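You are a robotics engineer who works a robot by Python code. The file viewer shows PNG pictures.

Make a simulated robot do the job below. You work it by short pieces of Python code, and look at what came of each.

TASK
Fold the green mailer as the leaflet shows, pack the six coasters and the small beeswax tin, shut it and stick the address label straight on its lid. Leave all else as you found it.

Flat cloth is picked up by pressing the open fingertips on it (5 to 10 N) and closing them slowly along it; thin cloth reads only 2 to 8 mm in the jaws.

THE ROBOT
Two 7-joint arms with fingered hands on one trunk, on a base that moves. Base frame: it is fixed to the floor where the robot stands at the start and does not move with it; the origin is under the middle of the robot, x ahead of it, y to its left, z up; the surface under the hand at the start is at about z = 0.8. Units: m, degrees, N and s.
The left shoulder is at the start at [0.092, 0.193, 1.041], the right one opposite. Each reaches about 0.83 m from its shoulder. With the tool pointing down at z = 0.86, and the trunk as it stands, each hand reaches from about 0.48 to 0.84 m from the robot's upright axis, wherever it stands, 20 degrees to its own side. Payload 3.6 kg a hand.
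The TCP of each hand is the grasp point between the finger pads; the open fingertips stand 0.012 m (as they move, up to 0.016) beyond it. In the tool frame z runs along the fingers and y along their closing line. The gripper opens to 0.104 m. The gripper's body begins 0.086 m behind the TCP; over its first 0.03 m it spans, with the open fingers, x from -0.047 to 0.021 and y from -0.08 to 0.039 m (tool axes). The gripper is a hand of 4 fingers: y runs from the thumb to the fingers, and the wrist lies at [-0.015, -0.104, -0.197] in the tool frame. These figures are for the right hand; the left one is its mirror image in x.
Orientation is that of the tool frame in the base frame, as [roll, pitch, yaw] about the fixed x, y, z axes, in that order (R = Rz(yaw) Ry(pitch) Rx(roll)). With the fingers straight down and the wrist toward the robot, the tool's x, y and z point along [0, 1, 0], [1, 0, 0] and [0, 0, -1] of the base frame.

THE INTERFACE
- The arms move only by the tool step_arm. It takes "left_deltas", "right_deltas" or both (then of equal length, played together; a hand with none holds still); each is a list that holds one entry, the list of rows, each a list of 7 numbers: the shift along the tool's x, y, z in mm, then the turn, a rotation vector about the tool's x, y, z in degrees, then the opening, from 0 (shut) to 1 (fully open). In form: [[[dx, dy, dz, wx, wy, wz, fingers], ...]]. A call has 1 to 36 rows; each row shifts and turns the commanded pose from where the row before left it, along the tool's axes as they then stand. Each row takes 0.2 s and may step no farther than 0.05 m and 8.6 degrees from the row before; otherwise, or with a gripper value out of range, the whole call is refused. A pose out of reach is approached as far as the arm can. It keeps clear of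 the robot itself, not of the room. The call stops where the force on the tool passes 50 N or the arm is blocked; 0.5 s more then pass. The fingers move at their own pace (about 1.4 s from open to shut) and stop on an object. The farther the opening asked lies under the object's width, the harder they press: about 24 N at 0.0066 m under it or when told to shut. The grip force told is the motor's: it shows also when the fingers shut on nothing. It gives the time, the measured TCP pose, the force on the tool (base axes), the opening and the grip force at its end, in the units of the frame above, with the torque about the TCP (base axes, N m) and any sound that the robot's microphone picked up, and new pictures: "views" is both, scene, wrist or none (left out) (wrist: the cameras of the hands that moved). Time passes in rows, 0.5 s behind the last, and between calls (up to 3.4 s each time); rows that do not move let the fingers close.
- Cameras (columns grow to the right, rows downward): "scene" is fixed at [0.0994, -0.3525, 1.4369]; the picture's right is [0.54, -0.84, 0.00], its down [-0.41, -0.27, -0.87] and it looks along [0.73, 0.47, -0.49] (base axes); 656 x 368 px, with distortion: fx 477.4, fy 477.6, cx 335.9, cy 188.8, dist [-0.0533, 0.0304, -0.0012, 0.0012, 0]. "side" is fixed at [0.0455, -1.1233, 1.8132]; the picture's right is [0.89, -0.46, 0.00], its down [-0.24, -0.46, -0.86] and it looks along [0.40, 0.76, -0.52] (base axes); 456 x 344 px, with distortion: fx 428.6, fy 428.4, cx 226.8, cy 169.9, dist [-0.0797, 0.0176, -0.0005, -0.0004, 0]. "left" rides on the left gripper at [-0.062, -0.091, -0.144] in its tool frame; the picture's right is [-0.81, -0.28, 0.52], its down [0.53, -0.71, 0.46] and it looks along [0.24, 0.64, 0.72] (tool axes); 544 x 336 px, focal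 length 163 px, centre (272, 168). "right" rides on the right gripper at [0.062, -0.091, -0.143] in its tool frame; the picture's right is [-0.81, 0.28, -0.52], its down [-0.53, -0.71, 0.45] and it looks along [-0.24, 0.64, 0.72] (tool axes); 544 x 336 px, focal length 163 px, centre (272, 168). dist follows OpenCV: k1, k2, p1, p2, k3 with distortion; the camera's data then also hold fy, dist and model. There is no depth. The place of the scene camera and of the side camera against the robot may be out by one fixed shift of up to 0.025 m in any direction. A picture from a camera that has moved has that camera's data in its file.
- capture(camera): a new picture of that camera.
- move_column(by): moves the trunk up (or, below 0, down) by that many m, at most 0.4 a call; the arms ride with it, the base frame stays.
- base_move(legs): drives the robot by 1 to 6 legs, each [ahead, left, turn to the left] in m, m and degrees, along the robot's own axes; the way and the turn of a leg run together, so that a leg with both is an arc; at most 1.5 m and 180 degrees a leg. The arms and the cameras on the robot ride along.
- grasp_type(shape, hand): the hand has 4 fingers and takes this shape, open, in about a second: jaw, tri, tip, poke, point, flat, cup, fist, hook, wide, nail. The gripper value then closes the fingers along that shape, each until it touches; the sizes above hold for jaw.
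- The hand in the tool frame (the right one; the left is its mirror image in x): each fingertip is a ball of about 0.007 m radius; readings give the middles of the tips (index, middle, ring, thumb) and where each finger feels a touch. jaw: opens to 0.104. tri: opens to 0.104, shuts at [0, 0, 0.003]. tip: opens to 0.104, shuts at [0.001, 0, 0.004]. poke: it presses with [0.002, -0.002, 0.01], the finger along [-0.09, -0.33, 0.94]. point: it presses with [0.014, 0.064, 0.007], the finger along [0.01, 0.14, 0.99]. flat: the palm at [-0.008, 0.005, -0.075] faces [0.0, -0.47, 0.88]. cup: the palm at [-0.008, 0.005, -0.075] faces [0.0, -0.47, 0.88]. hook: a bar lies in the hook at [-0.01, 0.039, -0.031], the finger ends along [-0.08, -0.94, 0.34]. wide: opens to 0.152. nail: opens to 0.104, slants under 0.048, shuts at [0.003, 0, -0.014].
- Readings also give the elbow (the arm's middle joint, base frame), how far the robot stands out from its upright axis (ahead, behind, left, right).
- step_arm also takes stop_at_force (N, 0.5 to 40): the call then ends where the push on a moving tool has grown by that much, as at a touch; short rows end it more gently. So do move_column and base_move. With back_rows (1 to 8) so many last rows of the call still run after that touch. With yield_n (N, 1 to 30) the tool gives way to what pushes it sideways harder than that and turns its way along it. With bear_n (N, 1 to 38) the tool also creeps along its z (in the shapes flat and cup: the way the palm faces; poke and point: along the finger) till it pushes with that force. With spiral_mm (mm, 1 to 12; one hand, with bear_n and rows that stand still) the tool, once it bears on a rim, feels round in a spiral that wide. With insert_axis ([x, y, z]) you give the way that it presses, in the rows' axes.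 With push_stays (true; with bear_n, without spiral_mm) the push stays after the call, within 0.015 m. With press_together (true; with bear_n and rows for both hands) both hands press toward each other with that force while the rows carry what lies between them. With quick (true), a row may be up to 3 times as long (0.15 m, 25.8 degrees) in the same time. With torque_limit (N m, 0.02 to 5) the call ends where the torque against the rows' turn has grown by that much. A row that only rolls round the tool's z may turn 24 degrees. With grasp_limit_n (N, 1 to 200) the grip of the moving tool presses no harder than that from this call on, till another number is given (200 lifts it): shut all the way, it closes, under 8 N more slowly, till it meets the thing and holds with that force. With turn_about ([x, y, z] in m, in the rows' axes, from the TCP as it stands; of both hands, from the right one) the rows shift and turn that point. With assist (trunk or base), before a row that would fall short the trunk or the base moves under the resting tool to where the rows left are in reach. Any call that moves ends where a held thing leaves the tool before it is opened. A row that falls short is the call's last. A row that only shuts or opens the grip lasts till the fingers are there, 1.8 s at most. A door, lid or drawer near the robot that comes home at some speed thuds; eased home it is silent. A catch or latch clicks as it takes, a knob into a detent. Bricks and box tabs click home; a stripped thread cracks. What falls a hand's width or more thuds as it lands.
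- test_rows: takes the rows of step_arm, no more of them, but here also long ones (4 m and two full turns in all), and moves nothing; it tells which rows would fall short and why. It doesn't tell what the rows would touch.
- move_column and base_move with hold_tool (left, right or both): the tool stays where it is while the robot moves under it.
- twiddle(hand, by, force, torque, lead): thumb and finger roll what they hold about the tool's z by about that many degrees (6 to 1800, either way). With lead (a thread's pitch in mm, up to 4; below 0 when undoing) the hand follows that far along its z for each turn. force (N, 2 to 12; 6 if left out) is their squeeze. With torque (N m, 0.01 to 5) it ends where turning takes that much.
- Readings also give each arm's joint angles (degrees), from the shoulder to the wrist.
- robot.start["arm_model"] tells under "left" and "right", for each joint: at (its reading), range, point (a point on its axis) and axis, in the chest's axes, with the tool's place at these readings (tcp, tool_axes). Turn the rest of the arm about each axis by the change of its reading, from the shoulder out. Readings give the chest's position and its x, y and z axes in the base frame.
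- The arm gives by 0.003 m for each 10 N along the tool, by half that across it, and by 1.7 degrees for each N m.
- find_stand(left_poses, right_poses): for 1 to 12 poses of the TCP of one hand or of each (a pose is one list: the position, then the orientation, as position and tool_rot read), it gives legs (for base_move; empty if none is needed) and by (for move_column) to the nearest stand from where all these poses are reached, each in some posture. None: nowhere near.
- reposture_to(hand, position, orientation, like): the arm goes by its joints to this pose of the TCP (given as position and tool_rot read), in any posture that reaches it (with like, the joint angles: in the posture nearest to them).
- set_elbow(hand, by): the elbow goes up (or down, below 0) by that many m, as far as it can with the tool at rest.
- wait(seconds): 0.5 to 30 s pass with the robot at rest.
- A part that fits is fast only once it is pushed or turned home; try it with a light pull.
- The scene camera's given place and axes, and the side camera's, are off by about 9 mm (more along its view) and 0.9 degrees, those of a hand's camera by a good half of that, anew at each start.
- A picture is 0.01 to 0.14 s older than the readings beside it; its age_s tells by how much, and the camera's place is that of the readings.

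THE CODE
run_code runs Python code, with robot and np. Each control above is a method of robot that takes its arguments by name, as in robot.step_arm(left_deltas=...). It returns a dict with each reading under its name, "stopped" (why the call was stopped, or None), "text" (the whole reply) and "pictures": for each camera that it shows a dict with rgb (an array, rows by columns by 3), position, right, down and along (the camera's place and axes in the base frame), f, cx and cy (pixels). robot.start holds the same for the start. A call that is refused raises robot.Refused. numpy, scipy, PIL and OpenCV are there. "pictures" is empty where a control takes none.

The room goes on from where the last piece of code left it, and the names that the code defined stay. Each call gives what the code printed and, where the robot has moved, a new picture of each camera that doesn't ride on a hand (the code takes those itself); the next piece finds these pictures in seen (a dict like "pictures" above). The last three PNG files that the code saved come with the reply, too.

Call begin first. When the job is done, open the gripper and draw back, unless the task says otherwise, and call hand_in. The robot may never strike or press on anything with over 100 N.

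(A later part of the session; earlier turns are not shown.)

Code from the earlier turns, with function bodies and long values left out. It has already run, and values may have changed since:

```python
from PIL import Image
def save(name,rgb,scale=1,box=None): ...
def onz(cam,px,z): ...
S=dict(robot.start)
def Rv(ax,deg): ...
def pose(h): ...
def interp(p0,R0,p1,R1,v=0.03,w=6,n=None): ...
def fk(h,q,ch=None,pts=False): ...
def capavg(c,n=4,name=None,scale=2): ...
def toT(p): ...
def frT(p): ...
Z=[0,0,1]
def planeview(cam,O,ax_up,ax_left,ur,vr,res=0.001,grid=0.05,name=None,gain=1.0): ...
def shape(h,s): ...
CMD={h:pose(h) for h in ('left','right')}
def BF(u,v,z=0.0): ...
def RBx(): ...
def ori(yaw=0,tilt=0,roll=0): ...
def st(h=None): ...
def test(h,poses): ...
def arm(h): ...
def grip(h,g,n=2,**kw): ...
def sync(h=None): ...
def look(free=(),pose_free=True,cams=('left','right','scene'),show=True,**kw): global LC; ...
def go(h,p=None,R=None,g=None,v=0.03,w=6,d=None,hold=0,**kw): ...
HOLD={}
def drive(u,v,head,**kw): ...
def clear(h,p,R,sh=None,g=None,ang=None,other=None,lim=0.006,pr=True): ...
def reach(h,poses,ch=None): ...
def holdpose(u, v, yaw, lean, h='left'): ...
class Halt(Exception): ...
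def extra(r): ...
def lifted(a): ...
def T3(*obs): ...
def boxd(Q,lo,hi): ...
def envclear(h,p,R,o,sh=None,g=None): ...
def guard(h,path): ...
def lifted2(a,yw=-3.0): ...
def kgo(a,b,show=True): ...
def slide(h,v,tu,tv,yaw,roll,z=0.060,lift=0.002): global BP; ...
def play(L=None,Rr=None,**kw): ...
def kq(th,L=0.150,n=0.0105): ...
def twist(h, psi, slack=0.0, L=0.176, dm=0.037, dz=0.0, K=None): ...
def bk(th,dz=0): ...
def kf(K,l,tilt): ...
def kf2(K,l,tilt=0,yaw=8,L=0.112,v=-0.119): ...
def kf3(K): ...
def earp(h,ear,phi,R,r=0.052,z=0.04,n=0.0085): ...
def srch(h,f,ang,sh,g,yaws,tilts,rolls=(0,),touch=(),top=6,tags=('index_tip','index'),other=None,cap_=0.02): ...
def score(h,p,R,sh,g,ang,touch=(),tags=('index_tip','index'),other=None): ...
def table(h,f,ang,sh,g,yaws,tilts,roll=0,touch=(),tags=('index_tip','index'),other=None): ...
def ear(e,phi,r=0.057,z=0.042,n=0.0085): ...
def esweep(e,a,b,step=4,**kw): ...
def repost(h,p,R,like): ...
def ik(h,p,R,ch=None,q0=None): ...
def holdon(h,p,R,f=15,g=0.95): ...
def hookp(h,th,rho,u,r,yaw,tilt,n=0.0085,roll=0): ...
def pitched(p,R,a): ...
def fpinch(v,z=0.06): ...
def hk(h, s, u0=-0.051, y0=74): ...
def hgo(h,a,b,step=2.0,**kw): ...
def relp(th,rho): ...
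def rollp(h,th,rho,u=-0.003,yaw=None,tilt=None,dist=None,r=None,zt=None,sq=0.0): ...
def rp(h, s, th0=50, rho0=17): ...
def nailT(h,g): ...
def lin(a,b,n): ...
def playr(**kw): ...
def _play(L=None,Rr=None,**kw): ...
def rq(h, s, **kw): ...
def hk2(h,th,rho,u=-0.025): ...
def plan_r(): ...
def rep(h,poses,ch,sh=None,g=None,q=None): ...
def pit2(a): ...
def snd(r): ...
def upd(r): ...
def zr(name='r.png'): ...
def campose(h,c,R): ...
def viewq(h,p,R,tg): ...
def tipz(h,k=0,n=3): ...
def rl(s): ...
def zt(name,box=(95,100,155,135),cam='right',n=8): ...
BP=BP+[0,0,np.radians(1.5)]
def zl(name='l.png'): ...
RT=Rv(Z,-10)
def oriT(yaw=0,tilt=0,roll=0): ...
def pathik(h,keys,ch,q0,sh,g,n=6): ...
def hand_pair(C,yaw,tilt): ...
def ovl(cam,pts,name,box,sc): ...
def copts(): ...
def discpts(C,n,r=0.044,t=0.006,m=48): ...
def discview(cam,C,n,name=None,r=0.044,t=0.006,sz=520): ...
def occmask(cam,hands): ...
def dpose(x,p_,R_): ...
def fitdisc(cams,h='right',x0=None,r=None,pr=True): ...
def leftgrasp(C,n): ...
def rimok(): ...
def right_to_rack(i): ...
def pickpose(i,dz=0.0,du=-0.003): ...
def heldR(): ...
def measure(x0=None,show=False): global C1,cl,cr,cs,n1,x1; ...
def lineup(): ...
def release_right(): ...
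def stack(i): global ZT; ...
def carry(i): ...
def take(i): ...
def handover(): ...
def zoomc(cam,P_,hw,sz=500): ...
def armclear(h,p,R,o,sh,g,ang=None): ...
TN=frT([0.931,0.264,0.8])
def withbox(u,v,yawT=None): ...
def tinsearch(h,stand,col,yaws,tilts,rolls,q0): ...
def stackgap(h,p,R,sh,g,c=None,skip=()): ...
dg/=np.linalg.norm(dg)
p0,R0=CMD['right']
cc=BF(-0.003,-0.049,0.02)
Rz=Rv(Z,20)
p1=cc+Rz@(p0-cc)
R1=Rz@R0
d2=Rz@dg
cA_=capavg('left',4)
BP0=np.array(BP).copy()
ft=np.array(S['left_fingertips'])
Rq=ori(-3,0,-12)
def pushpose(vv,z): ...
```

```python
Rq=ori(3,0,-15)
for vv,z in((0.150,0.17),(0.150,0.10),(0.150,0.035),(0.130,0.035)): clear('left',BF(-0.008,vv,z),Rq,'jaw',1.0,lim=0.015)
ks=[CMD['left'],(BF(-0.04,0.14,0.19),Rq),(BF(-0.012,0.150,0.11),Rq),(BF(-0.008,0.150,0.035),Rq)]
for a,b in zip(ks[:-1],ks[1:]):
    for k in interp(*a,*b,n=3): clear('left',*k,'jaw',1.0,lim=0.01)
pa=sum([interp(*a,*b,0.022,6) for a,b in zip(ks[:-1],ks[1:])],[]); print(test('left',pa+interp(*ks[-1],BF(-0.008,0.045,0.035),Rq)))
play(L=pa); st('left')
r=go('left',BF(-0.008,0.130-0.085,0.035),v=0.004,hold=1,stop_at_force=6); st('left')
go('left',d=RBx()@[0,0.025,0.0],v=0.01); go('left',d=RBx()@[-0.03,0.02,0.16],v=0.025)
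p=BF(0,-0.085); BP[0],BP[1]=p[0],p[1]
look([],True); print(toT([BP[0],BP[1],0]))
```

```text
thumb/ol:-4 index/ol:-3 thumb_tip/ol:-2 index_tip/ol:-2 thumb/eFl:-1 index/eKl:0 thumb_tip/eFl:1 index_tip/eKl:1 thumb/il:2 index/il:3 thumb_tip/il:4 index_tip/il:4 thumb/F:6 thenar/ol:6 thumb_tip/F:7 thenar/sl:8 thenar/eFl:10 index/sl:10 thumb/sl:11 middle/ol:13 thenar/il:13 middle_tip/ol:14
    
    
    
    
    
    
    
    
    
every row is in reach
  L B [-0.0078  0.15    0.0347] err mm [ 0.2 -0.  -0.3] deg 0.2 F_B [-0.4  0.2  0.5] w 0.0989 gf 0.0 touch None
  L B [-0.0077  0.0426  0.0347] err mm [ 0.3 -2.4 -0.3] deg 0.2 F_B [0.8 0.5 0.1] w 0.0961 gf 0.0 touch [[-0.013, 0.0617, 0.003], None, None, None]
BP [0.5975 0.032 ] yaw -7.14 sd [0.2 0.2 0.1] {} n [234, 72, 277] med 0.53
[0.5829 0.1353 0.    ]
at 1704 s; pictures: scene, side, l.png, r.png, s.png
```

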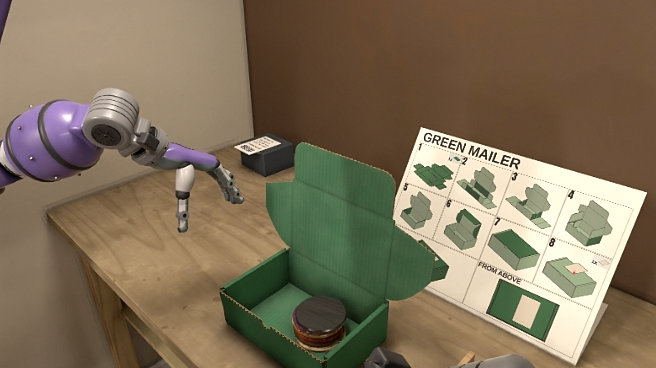

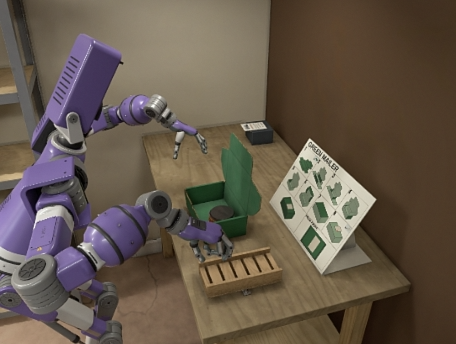

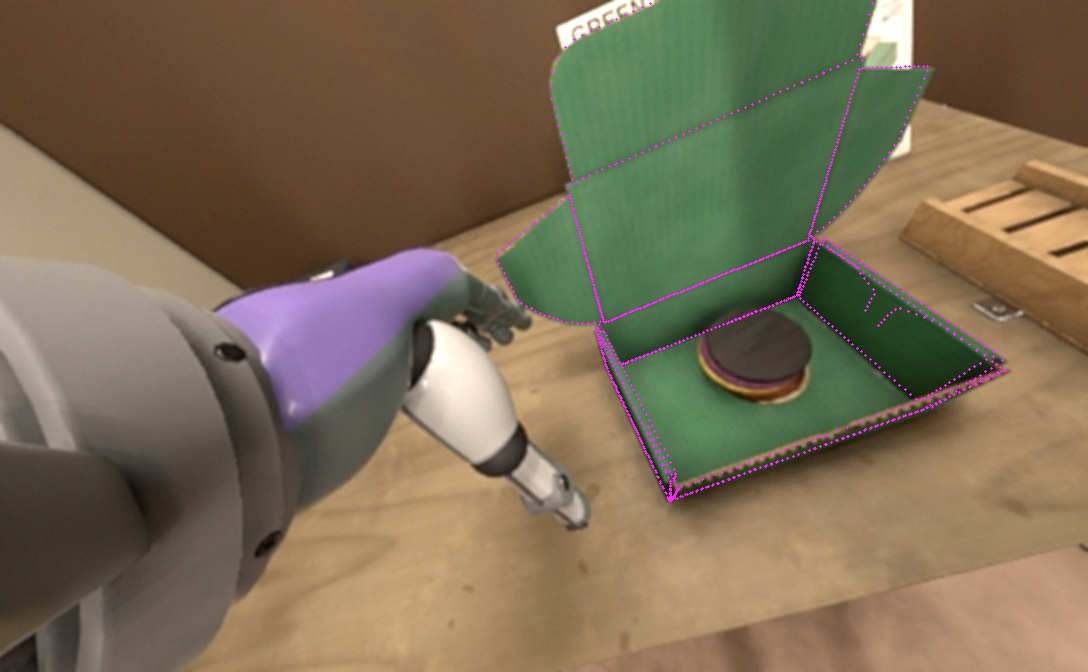

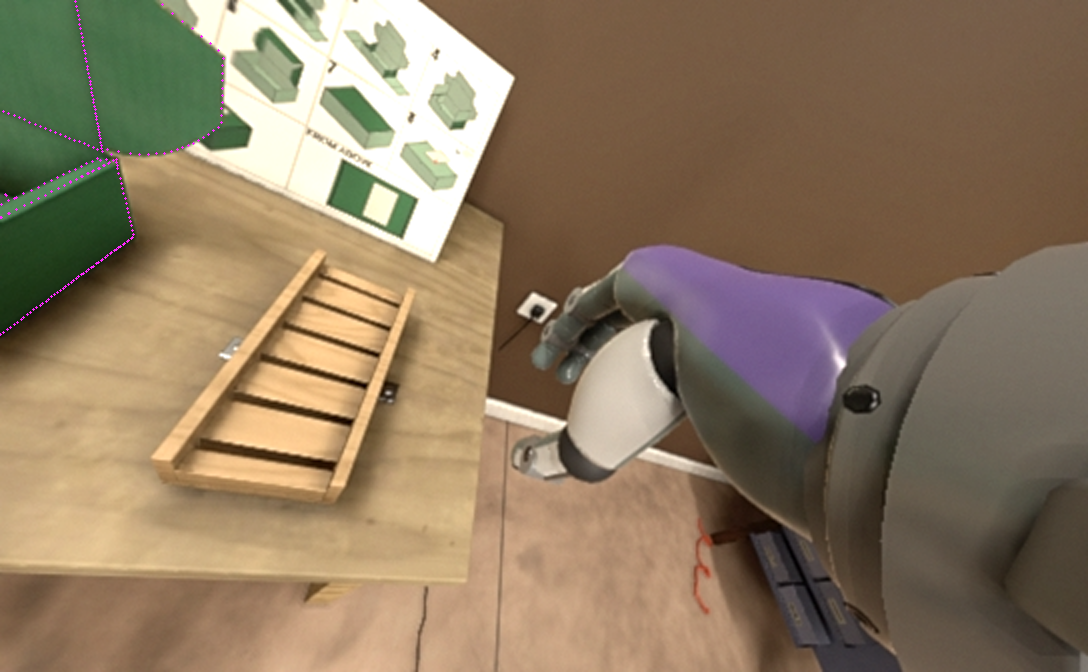

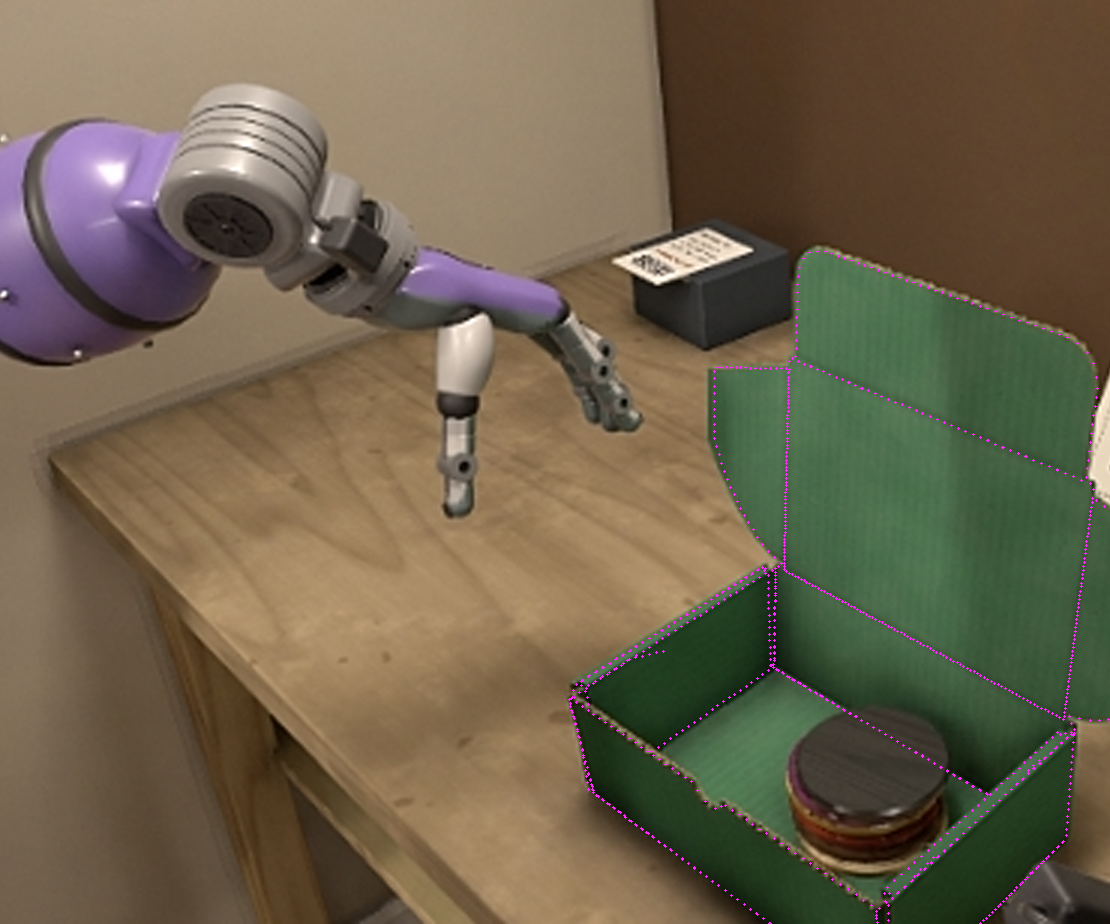

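```python
for stand in[(0.18,0.38,-27),(0.19,0.33,-22),(0.20,0.36,-30)]:
    for col in(1.165,1.09):
        print(stand,col,[b for b in tinsearch('left',stand,col,(0,-15,-30,-45),(0,),(-10,0),[110,40,-80,70,60,-50,-10])][:3])
RP=(frT([0.38,-0.38,1.06]),oriT(-25,10)); pa=interp(*CMD['right'],*RP,0.03,6); t=test('right',pa); print(t)
if 'every' in t: play(Rr=pa); arm('right')
go('left',frT([0.53,0.34,1.04]),oriT(-15,0),v=0.03); arm('left'); print(S['stands out'])
```

```text
(0.18, 0.38, -27) 1.165 [(0.047, 'dl', -15, 0, -10, [104, 11, -86, 31, 72, -40, 31]), (0.029, 'dl', 0, 0, -10, [103, 11, -86, 36, 55, -46, 59])]
(0.18, 0.38, -27) 1.09 [(0.069, 'leaflet', -30, 0, -10, [114, 19, -83, 43, 83, -48, 13]), (0.062, 'dl', -15, 0, -10, [113, 20, -83, 51, 65, -51, 42]), (0.053, 'leaflet', -45, 0, 0, [115, 16, -83, 39, 86, -49, -8])]
(0.19, 0.33, -22) 1.165 [(0.047, 'dl', -15, 0, -10, [103, 14, -86, 39, 71, -40, 31]), (0.04, 'dl', -30, 0, 0, [104, 10, -86, 33, 76, -41, 8]), (0.029, 'dl', 0, 0, -10, [103, 13, -86, 44, 54, -47, 59])]
(0.19, 0.33, -22) 1.09 [(0.069, 'leaflet', -30, 0, -10, [114, 20, -83, 47, 84, -48, 11]), (0.058, 'dl', -15, 0, -10, [112, 21, -82, 56, 65, -52, 39]), (0.053, 'leaflet', -45, 0, 0, [114, 18, -82, 44, 86, -50, -9])]
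(0.2, 0.36, -30) 1.165 [(0.069, 'leaflet', -30, 0, -10, [103, 26, -86, 47, 83, -39, 14]), (0.068, 'leaflet', -45, 0, -10, [104, 20, -86, 30, 108, -44, -24]), (0.065, 'leaflet', -15, 0, -10, [102, 27, -87, 55, 61, -43, 47])]
(0.2, 0.36, -30) 1.09 [(0.069, 'leaflet', -30, 0, -10, [110, 32, -77, 61, 73, -51, 23]), (0.068, 'leaflet', -45, 0, -10, [112, 30, -80, 51, 94, -51, -7]), (0.065, 'leaflet', -15, 0, -10, [111, 33, -82, 68, 60, -54, 50])]
every row is in reach
  right q [130.3, 120.2, -78.8, 133.4, 71.5, -71.3, 39.0] elbowT [-0.023 -0.376  1.138]
  left q [90.0, 64.4, -38.5, 121.8, 70.9, -86.8, 33.1] elbowT [0.254 0.564 1.105]
[0.569, 0.261, 0.543, 0.556]
at 1707 s; pictures: scene, side
```

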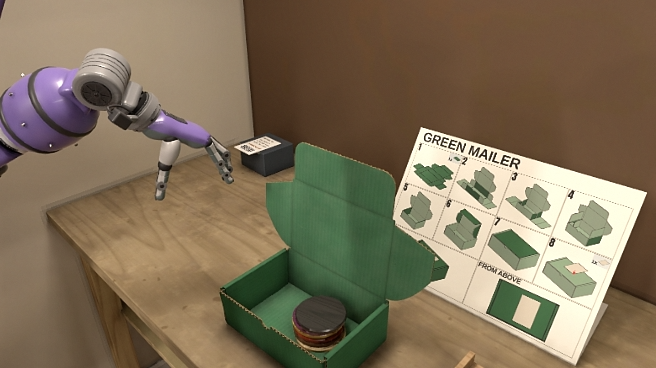

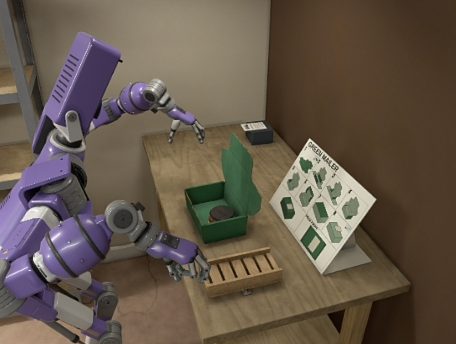

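```python
drive(0.19,0.33,-28); st(); arm('left'); arm('right')
r=upd(robot.move_column(by=-0.05)); extra(r); sync(); print(toT(S['chest position']),toT(pose('left')[0]),toT(pose('right')[0]))
capavg('left',2,'l.png')
```

```text
robot T [0.1922 0.3342] -27.7
  L B [0.1653 0.2672 0.2397] err mm [ 0.6 -0.6 -0.4] deg 0.2 F_B [-0.1  0.2 -0.1] w 0.0987 gf 0.0 touch None
  R B [-0.2262 -0.3549  0.2609] err mm [-0.  -0.8  0.1] deg 0.2 F_B [-0.2  0.1  0.4] w 0.0397 gf 0.0 touch None
  left q [89.8, 64.6, -38.5, 122.0, 70.9, -86.7, 33.3] elbowT [0.542 0.712 1.106]
  right q [130.2, 120.0, -78.7, 133.4, 71.4, -71.4, 39.2] elbowT [-0.006 -0.105  1.14 ]
[0.2557 0.3122 1.1177] [0.7334 0.4114 0.9896] [ 0.3746 -0.2298  1.0121]
at 1712 s; pictures: scene, side, l.png
```

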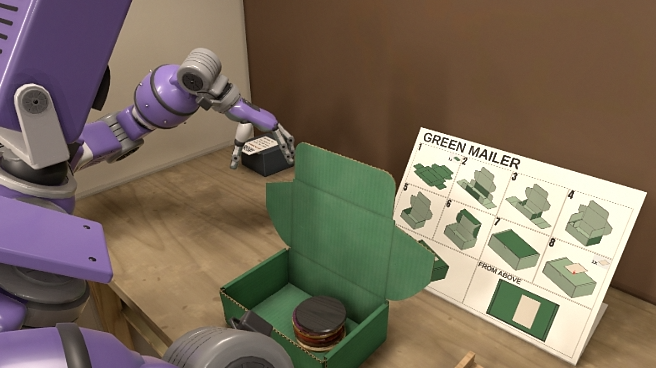

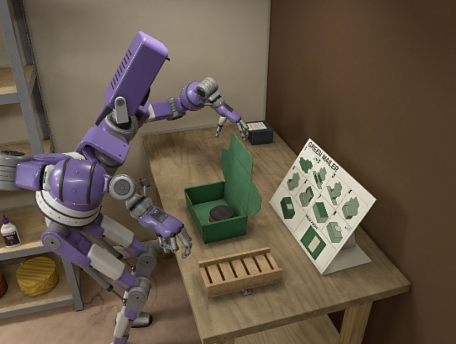

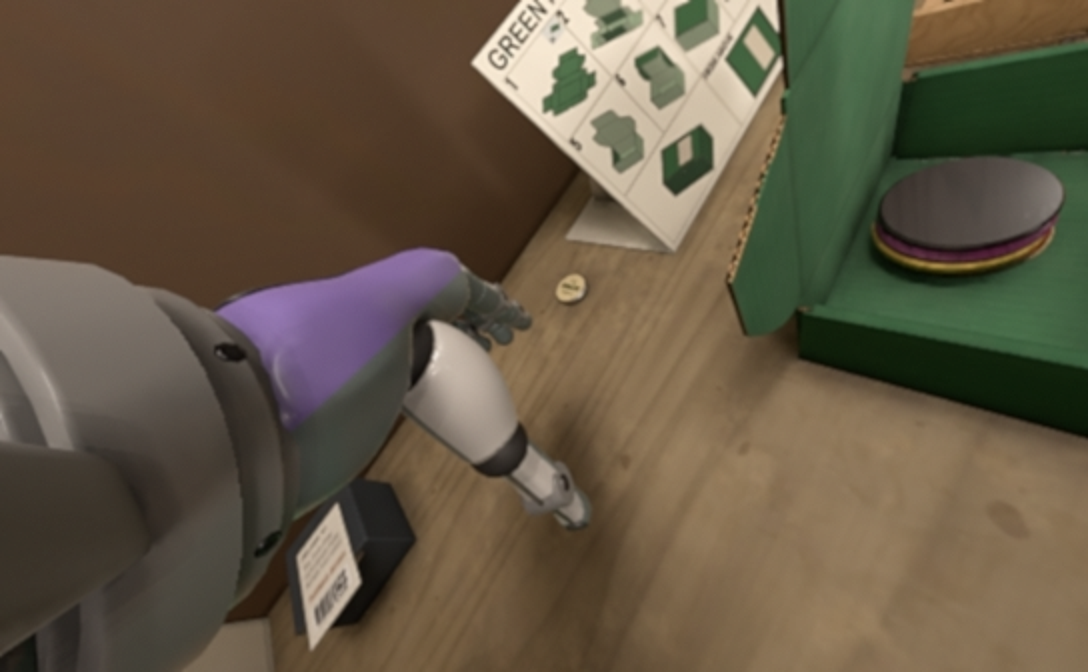

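```python
L1=capavg('left',4)
shape('left','tri'); grip('left',0.75,2)
Rt=oriT(-30,0,-8)
ks=[CMD['left'],(frT([0.86,0.36,0.93]),Rt),(TN+[0,0,0.065],Rt),(TN+[0,0,0.014],Rt)]
q=S['left_joint angles']
for a,b in zip(ks[:-1],ks[1:]):
    for k in interp(*a,*b,n=3):
        q,e,o=ik('left',*k,None,q); m,d=armclear('left',*k,o,'tri',0.75); print(q.round(0),round(e),m,round(d,3))
pa=sum([interp(*a,*b,0.02,5) for a,b in zip(ks[:2],ks[1:3])],[]); t=test('left',pa+interp(*ks[2],*ks[3])); print(t)
if 'every' in t:
    go('left',*ks[1],v=0.02,hold=2); L2=capavg('left',4)
    go('left',*ks[2],v=0.02,hold=2); L3=capavg('left',4,'l.png'); st('left')
    Image.fromarray(np.hstack([planeview(c,frT([0,0,0.812]),RT[:,0],RT[:,1],(0.88,0.98),(0.215,0.315),res=0.0002,grid=0.01) for c in (L1,L2,L3)])).save('d.png')
```

```text
[113.  67. -67. 114.  74. -72.  35.] 0 dl 0.108
[116.  62. -75. 104.  75. -65.  32.] 0 dl 0.099
[115.  55. -77.  91.  77. -60.  27.] 0 dl 0.098
[114.  48. -79.  83.  76. -58.  26.] 0 leaflet 0.091
[114.  40. -80.  72.  76. -55.  24.] 0 leaflet 0.071
[113.  31. -82.  59.  78. -51.  19.] 0 leaflet 0.055
[112.  31. -83.  58.  78. -50.  19.] 0 leaflet 0.058
[110.  30. -83.  57.  78. -48.  18.] 0 leaflet 0.062
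[109.  30. -84.  56.  78. -46.  18.] 0 leaflet 0.065
every row is in reach
  L B [0.3542 0.111  0.0649] err mm [ 0.  -0.2 -0.1] deg 0.3 F_B [ 0.7 -0.4 -0. ] w 0.0796 gf 0.1 touch None
at 1718 s; pictures: scene, side, l.png, d.png
```

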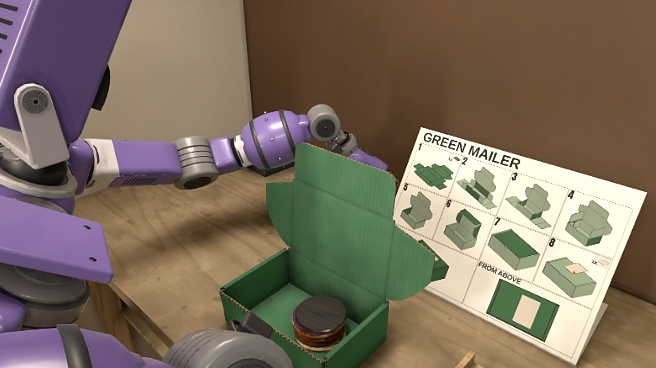

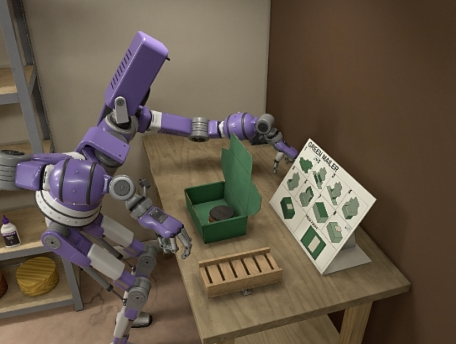

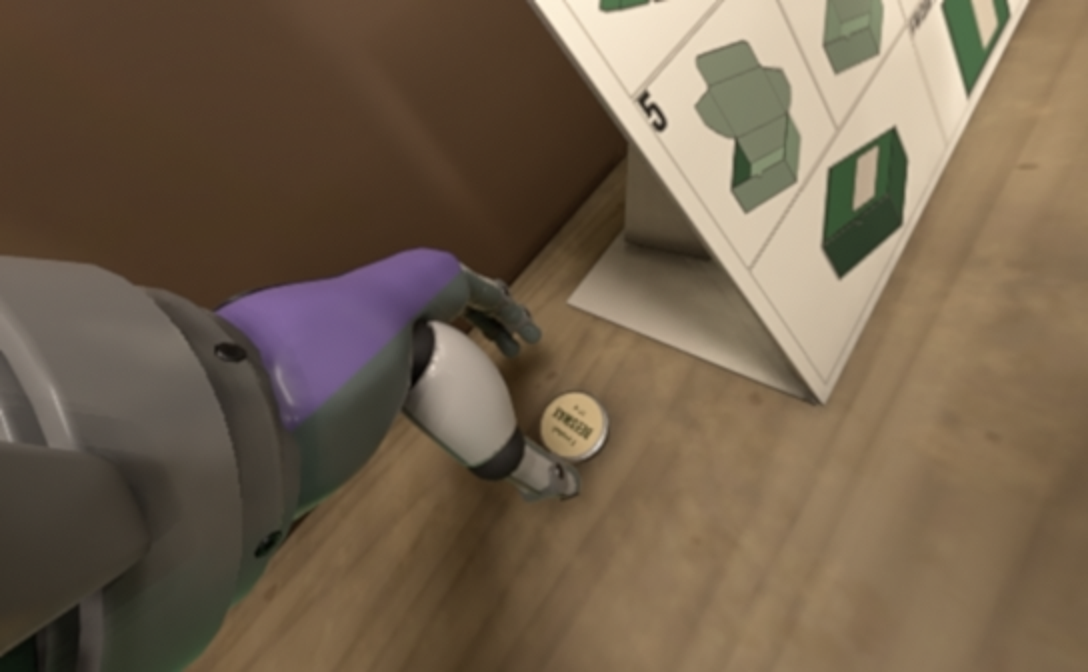

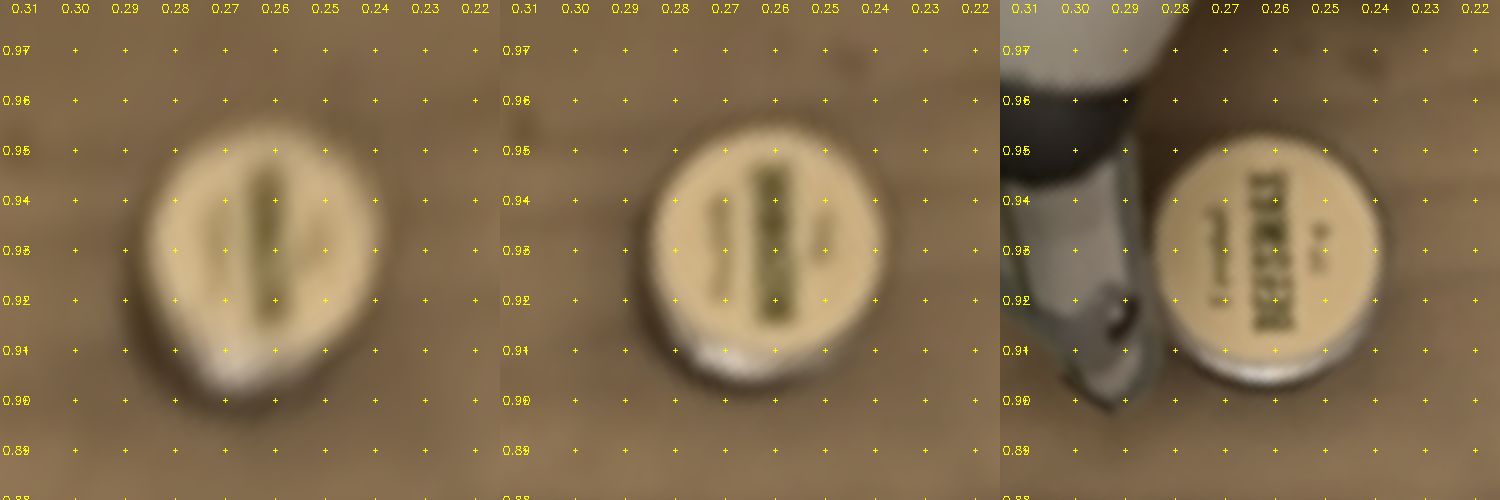

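```python
TN=frT([0.9305,0.2615,0.8]); Rt=oriT(-30,0,-2)
q,e,o=ik('left',TN+[0,0,0.012],Rt); print(q.round(0),e,armclear('left',TN+[0,0,0.012],Rt,o,'tri',0.7))
go('left',TN+[0,0,0.028],Rt,g=0.68,v=0.01,w=2,hold=1)
r=go('left',TN+[0,0,0.009],v=0.002,stop_at_force=2.5); st('left')
go('left',d=[0,0,0.0008]); grip('left',0.3,n=7,grasp_limit_n=7); go('left',hold=2); st('left'); print((np.array(S['left_fingertips'])*1000).round(1))
t=S.get('left_touch')
if t and t[3] and 0.04<S['left_gripper_width']<0.056:
    HOLD['left']=True; go('left',d=[0,0,0.03],v=0.006,hold=2); st('left')
capavg('left',2,'l.png')
```

```text
[ 99.  26. -62.  58.  55. -57.  17.] 0.0077476473156018405 ('leaflet', np.float64(0.05316504567158714))
   TXT ["stopped in row 10 (left hand): the force on the tool changed by as much as was asked; the commanded pose now lies on the row's line, as far along as the tool got"]
  STOPPED: stopped in row 10 (left hand): the force on the tool changed by as much as was asked; the commanded pose now lies on the row's line, as far 
  L B [0.3552 0.108  0.0124] err mm [ 1.6 -1.6  0.6] deg 0.4 F_B [1.1 0.6 1.8] w 0.0696 gf 0.1 touch [None, [0.0129, 0.0433, 0.0116], None, None]
  L B [0.3536 0.1082 0.0128] err mm [ 0.  -1.4  0.2] deg 0.3 F_B [-0.   0.  -0.1] w 0.0429 gf 7.3 touch [[-0.0073, 0.0219, 0.0042], [0.0066, 0.0217, 0.004], None, [-0.0002, -0.0261, 0.003]]
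[[ -9.1  26.9   4. ]
 [  9.2  27.2   2.2]
 [ 25.3  -4.1 -65.8]
 [ -0.4 -32.    2.9]]
  L B [0.3553 0.1083 0.0411] err mm [ 1.7 -1.3 -1.5] deg 0.3 F_B [ 0.3  0.6 -0. ] w 0.0432 gf 7.1 touch [[-0.0082, 0.023, 0.004], [0.007, 0.0222, 0.004], None, [0.0, -0.0261, 0.0026]]
at 1727 s; pictures: scene, side, l.png
```

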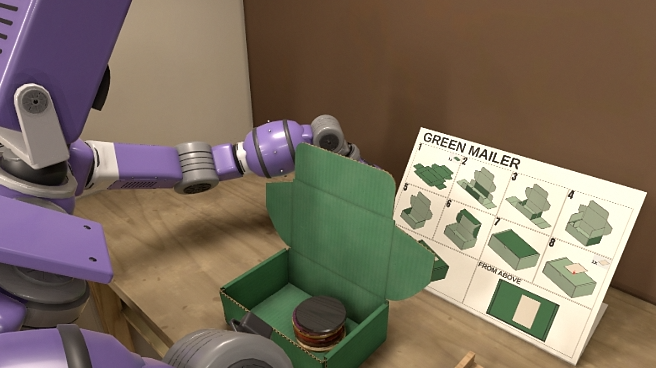

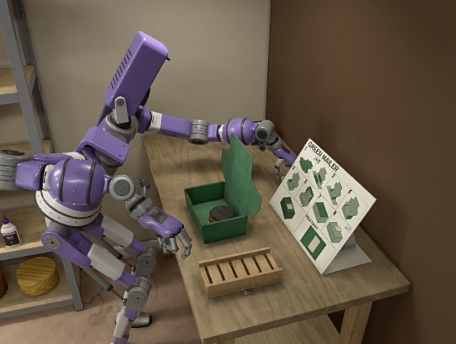

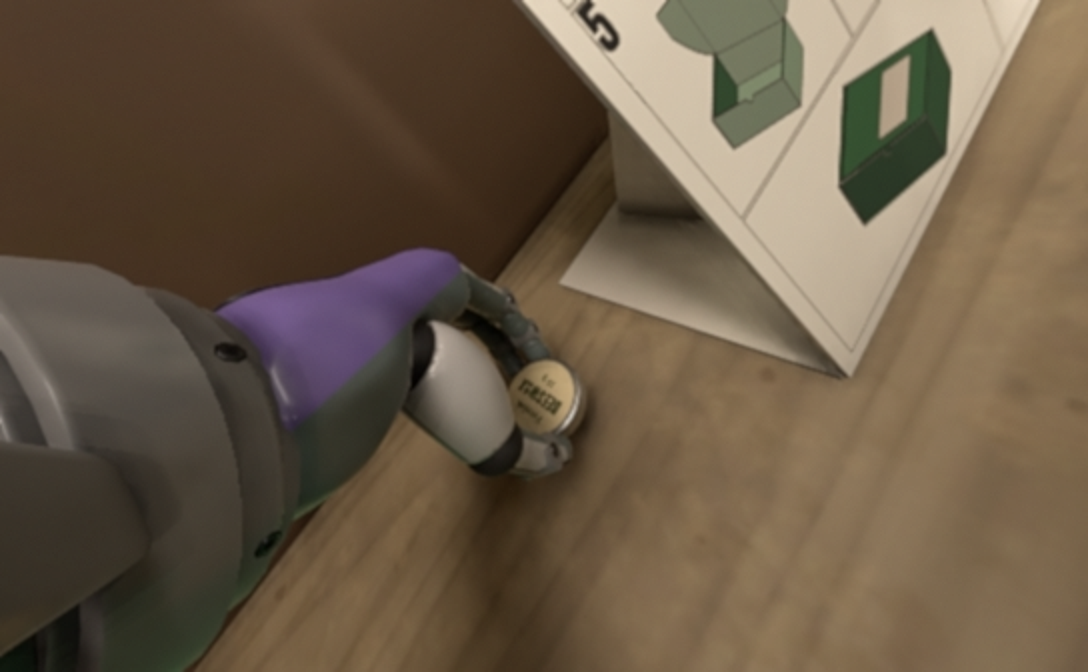

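```python
go('left',frT([0.85,0.37,0.93]),Rt,v=0.02)
k=(frT([0.80,0.55,0.95]),oriT(-10,25,0)); print(test('left',interp(*CMD['left'],*k,0.025,5)))
q,e,o=ik('left',*k); print(q.round(0),e,envclear('left',*k,o),toT(o[3]))
go('left',*k,v=0.025,w=5,hold=2); LA=capavg('left',4,'l.png'); arm('left')
k=(frT([0.82,0.68,0.95]),oriT(-5,30,0)); q,e,o=ik('left',*k); print(q.round(0),e,envclear('left',*k,o),toT(o[3])); st('left')
```

```text
every row is in reach
[ 38.  38.  26. 128.  36. -80.  12.] 0.013005897374580843 {'rack': np.float64(0.6105223839245442), 'leaflet': np.float64(0.33610972317369125), 'block': np.float64(0.11702312421803884), 'wall': np.float64(0.19710086458998483)} [0.4423 0.6679 0.874 ]
  left q [45.6, 106.8, -29.0, 127.8, 22.8, -35.4, 88.3] elbowT [0.429 0.778 1.189]
[ 90. 108. -74. 114.  24. -19.  76.] 0.030206936675695965 {'rack': np.float64(0.7217422330575562), 'leaflet': np.float64(0.46324381878383425), 'block': np.float64(0.08513078057586751), 'wall': np.float64(0.06712922772890023)} [0.3698 0.7979 1.153 ]
  L B [0.2377 0.4013 0.1488] err mm [ 0.1 -2.1 -1.2] deg 0.1 F_B [-0.5  0.3 -0.1] w 0.0432 gf 7.2 touch [[-0.0079, 0.0226, 0.0044], [0.0064, 0.0219, 0.0047], None, [-0.0003, -0.0254, 0.0024]]
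at 1732 s; pictures: scene, side, l.png
```

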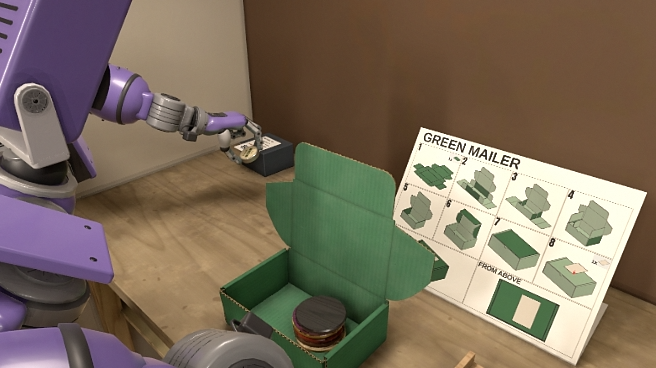

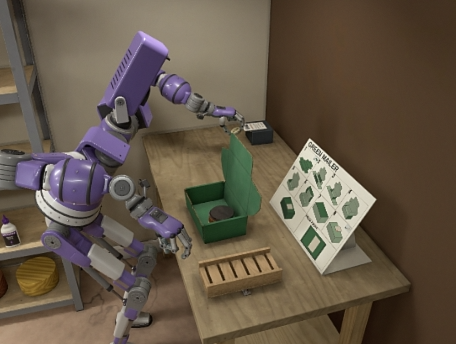

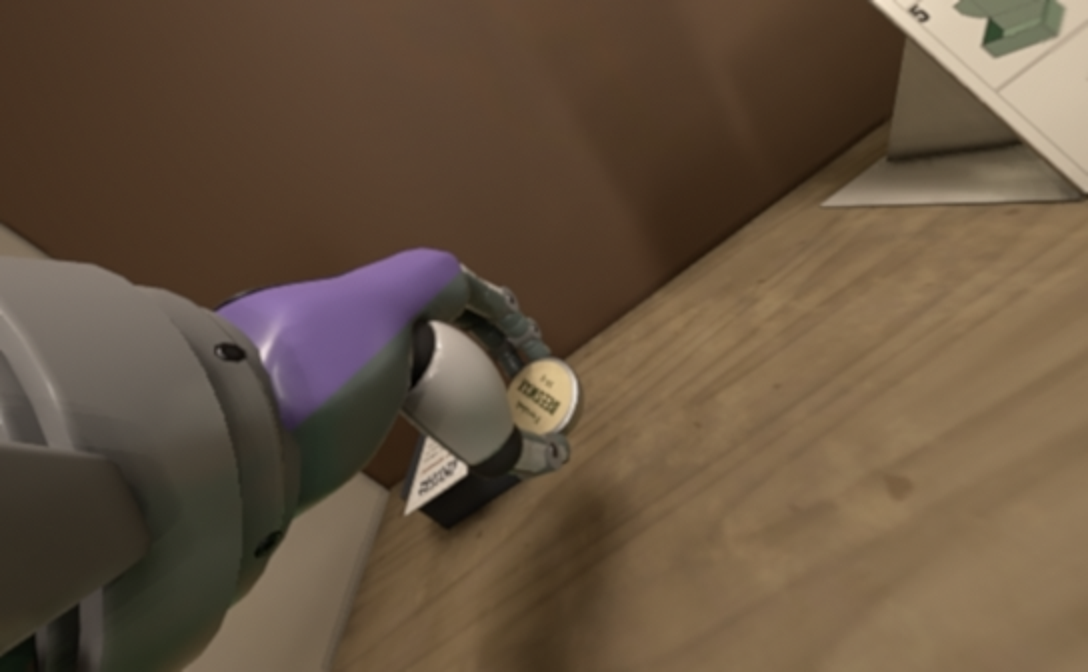

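```python
go('left',frT([0.733,0.42,0.99]),oriT(-33,0),v=0.025,w=5); arm('left')
r=upd(robot.move_column(by=0.05)); extra(r); sync()
x,y,hd=S['robot x, y, heading']; pT=toT([x,y,0]); drive(pT[0],pT[1],-8); drive(0.03,0.135,-8); st(); arm('left')
look([],True)
```

```text
left q [19.1, 140.0, 4.2, 123.7, 105.3, -21.3, 33.6] elbowT [0.469 0.655 1.336]
robot T [0.1934 0.3318] -7.5
robot T [0.0313 0.1386] -7.6
  L B [-0.0633  0.2733  0.2395] err mm [-1.  -0.2 -0.6] deg 0.1 F_B [ 0.1 -0.5 -0.3] w 0.0424 gf 7.3 touch [[-0.0074, 0.0221, 0.0044], [0.0063, 0.0232, 0.0045], None, [-0.0002, -0.0246, 0.0042]]
  R B [-0.2143 -0.4542  0.2605] err mm [-1.  -0.8 -0.5] deg 0.1 F_B [-0.9  0.2  0.1] w 0.0397 gf 0.2 touch None
  left q [9.9, 124.7, 18.8, 122.2, 93.0, -37.9, 38.6] elbowT [0.173 0.587 1.322]
BP [0.5975 0.0316] yaw -7.04 sd [0.2 0.2 0.1] {} n [278, 59, 277] med 0.49
at 1739 s; pictures: scene, side, l.png, r.png, s.png
```

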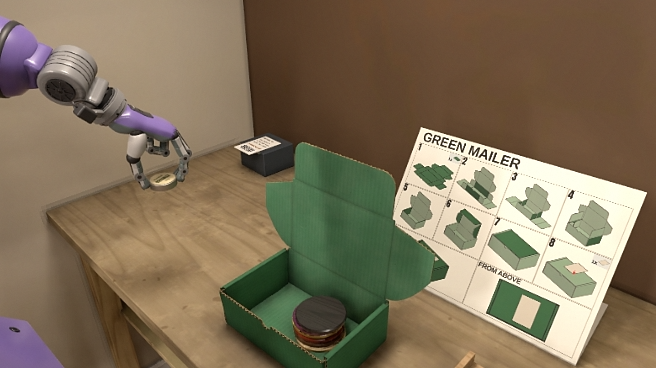

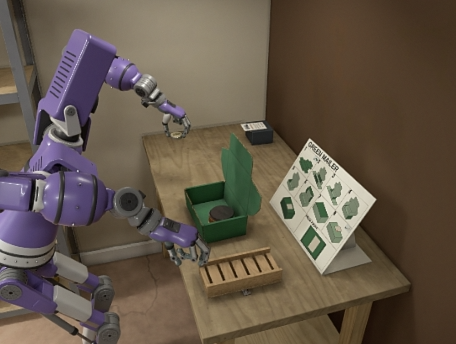

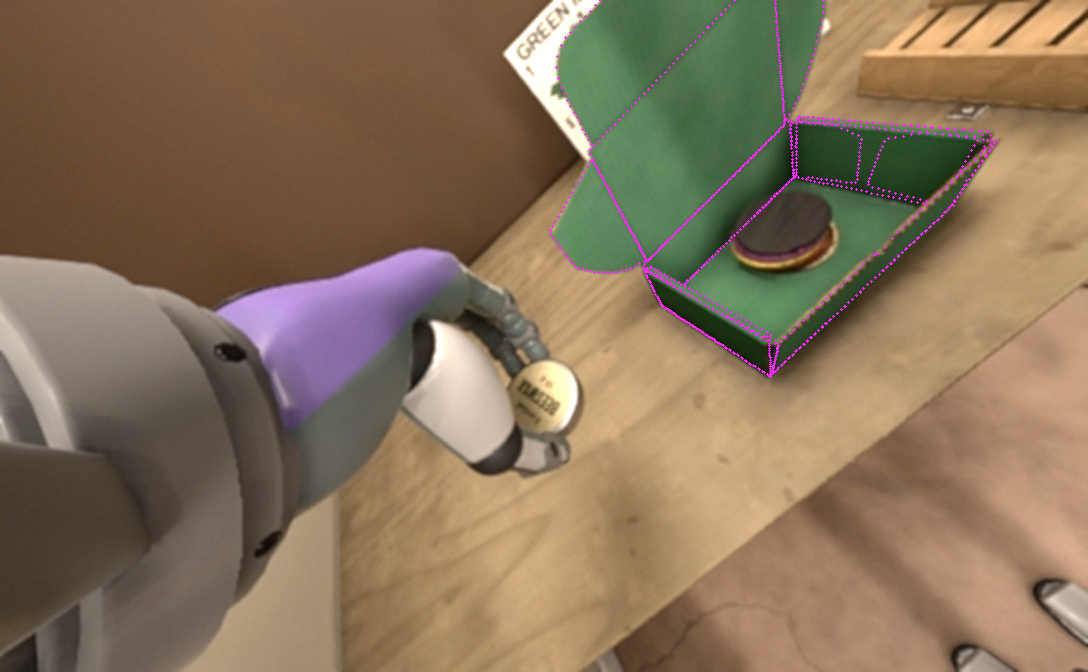

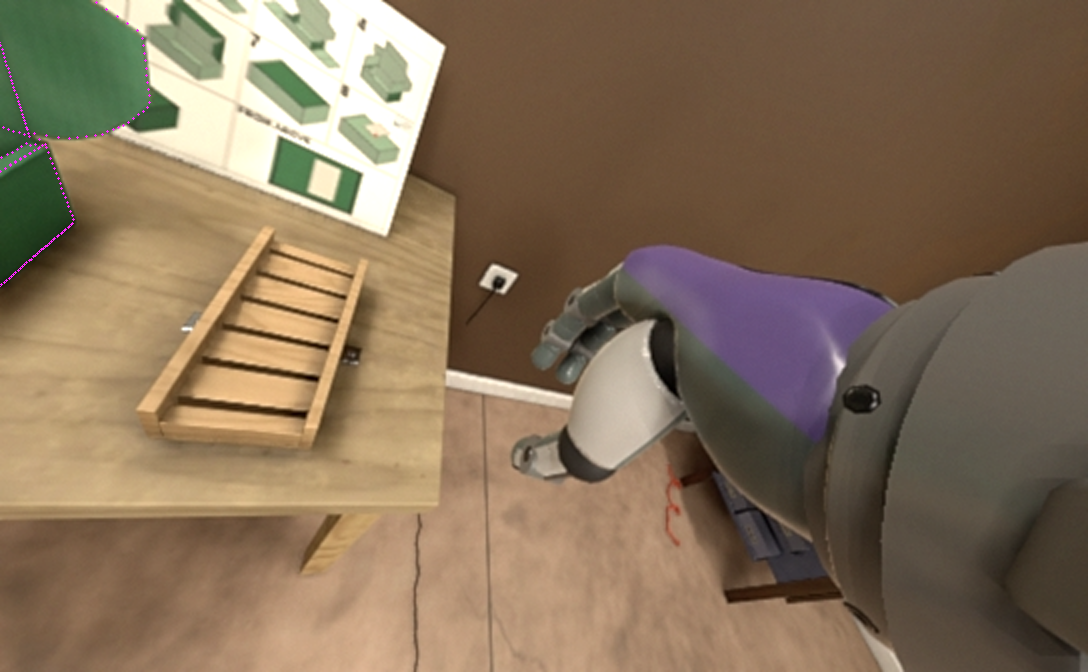

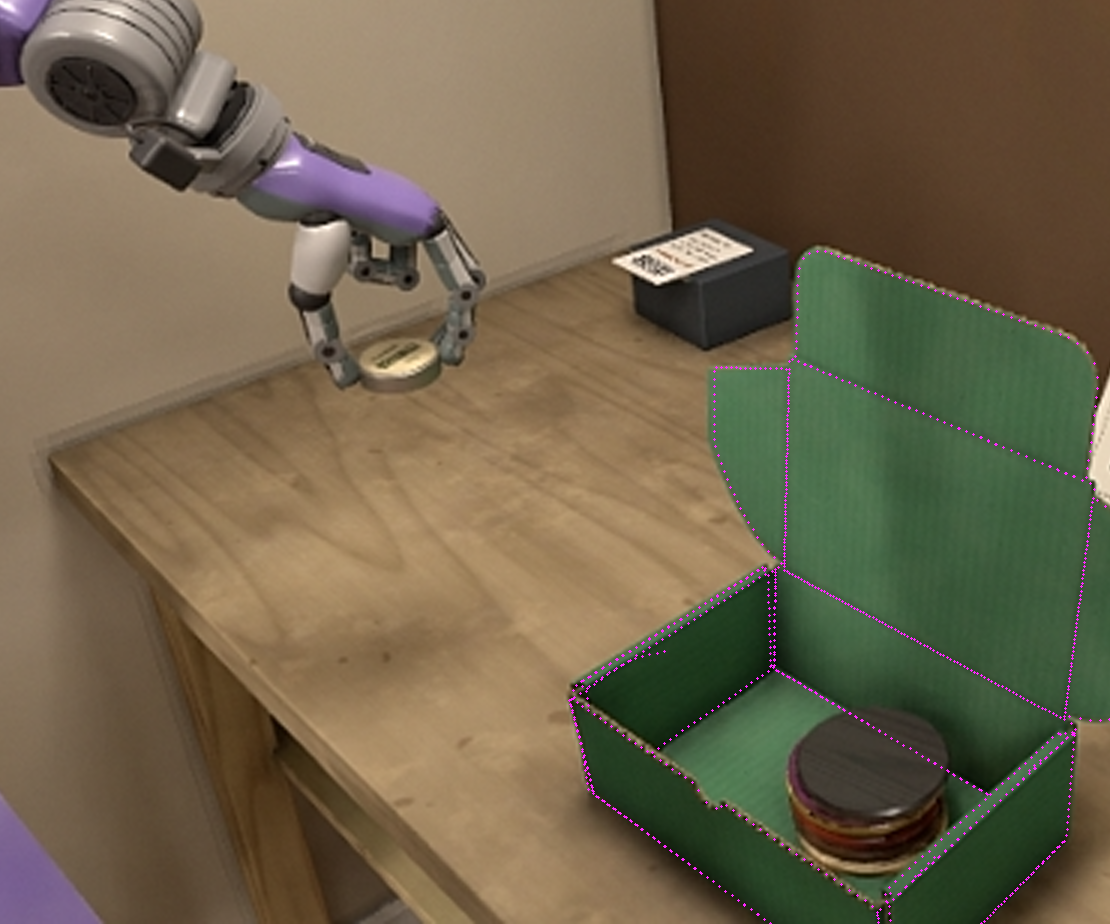

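```python
sync(); st('left')
r=upd(robot.set_elbow(hand='left',by=-0.15)); extra(r); sync(); arm('left'); st('left')
TU,TV=0.010,0.058
for yaw in(0,-10,-20):
    R=ori(yaw,0); print(yaw,stackgap('left',BF(TU,TV,0.016),R,'tri',0.62),end=' '); clear('left',BF(TU,TV,0.016),R,'tri',0.62,lim=0.02)
    clear('left',BF(TU,TV,0.10),R,'tri',0.62,lim=0.02)
```

```text
L B [-0.0628  0.2738  0.2395] err mm [-1.  -0.2 -0.6] deg 0.1 F_B [ 0.1 -0.5 -0.3] w 0.0424 gf 7.3 touch [[-0.0074, 0.0221, 0.0044], [0.0063, 0.0232, 0.0045], None, [-0.0002, -0.0246, 0.0042]]
  left q [-51.0, 105.9, 95.6, 122.2, 79.2, -70.3, 35.8] elbowT [0.193 0.626 1.178]
  L B [-0.0612  0.2728  0.2418] err mm [ 0.7 -1.2  1.7] deg 0.3 F_B [0.1 0.3 1.1] w 0.0424 gf 7.0 touch [[-0.0083, 0.0223, 0.004], [0.0069, 0.0231, 0.0055], None, [0.0004, -0.0249, 0.0043]]
0 {}     middle/floor:1 middle_tip/floor:2 index/floor:2 thumb/floor:3 index_tip/floor:3 thumb_tip/floor:4 middle/table:4 middle_tip/table:5 index/table:5 thumb/table:6 index_tip/table:6 thumb_tip/table:7 middle/K:11 index/K:11 palm/il:13 palm/sl:14 palm/eKl:17 curl/il:18 index_tip/K:19 middle_tip/K:19 palm/ol:19 curl/sl:19 curl_tip/il:19
    middle/lid:18 index/lid:18
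-10 {}     middle/floor:1 middle_tip/floor:2 index/floor:2 thumb/floor:3 index_tip/floor:3 thumb_tip/floor:4 middle/table:4 middle_tip/table:5 index/table:5 thumb/table:6 index_tip/table:6 thumb_tip/table:7 middle/K:9 index/K:12 middle_tip/K:18 palm/sl:18 palm/il:18 curl/il:18 curl_tip/il:19
    middle/lid:17 index/lid:20
-20 {}     middle/floor:1 middle_tip/floor:2 index/floor:2 thumb/floor:3 index_tip/floor:3 thumb_tip/floor:4 middle/table:4 middle_tip/table:5 index/table:5 thumb/table:6 index_tip/table:6 thumb_tip/table:7 middle/K:10 index/K:16 middle_tip/K:18 curl/il:18 curl_tip/il:19
    middle/lid:17
at 1741 s; pictures: scene, side
```

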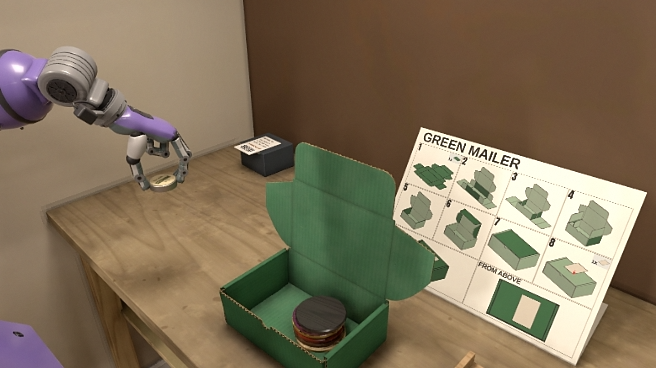

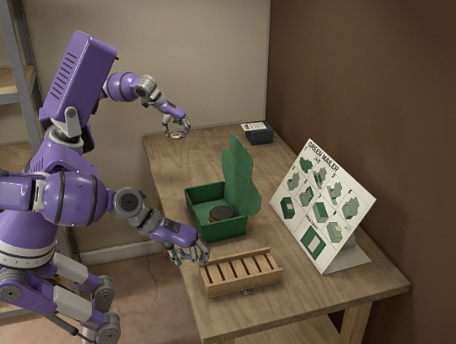

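```python
TU,TV=0.006,0.058; Rtn=ori(-12,0)
ks=[CMD['left'],(BF(-0.025,TV+0.01,0.16),Rtn),(BF(TU-0.004,TV,0.09),Rtn),(BF(TU,TV,0.028),Rtn)]
pa=sum([interp(*a,*b,0.02,5) for a,b in zip(ks[:-1],ks[1:])],[]); t=test('left',pa+[(BF(TU,TV,0.013),Rtn)]); print(t)
if 'every' in t:
    play(L=pa+[pa[-1]]); st('left'); arm('left')
    r=go('left',BF(TU,TV,0.011),v=0.002,stop_at_force=2.2); st('left')
    HOLD['left']=False; go('left',d=[0,0,0.0005]); grip('left',0.6,n=4); st('left')
    go('left',BF(TU-0.004,TV,0.06),v=0.012); go('left',BF(-0.04,TV+0.02,0.19),v=0.022,hold=1); arm('left')
    look([],True)
```

```text
left hand would fall short: row 16, 17, 19, 20 (row 16: joint 1, 2 at its end (1 is at the shoulder); short by 0.01 m and 0.0 degrees; another posture of the arm reaches the last pose; with assist the robot looks for a place from which the rows are in reach)
at 1741 s; pictures: scene, side
```

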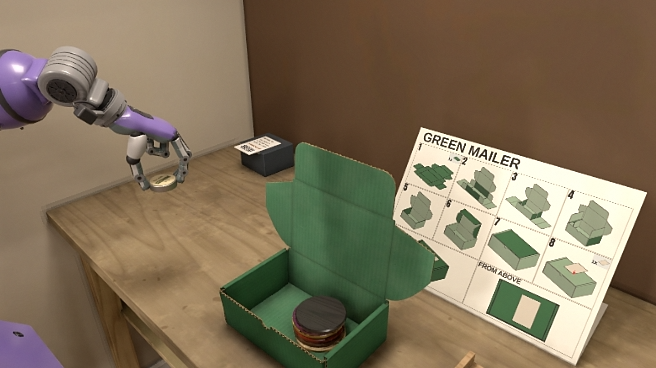

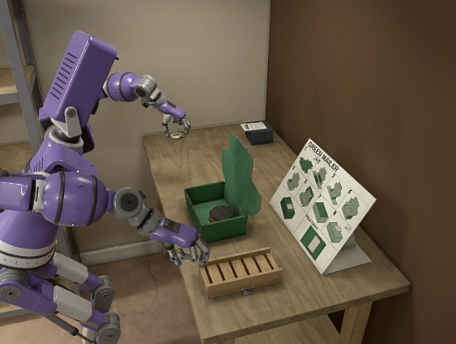

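```python
q0=np.array(S['left_joint angles']); pT=(frT([0.50,0.45,1.07]),oriT(-15,0))
qa,e,o=ik('left',*pT,None,q0); qb,e2,o2=ik('left',*pT,None,[110,80,-70,122,75,-70,36]); print(qa.round(0),e,qb.round(0),e2)
for s in np.linspace(0,1,7):
    out=fk('left',qa+(qb-qa)*s)
    print([toT(x).round(3) if np.shape(x)==(3,) else None for x in out[:1]], [np.shape(x) for x in out] if s==0 else '')
```

```text
[ 13. 111.  25. 117.  99. -53.  22.] 0.12871414028194367 [120.  78. -69. 117.  86. -75.  23.] 0.001273316343097123
[array([0.5 , 0.45, 1.07])] [(3,), (3, 3)]
[array([0.484, 0.496, 1.074])] 
[array([0.473, 0.517, 1.067])] 
[array([0.471, 0.516, 1.058])] 
[array([0.478, 0.498, 1.053])] 
[array([0.489, 0.473, 1.057])] 
[array([0.5 , 0.45, 1.07])]
at 1741 s; pictures: none, as the robot has not moved
```

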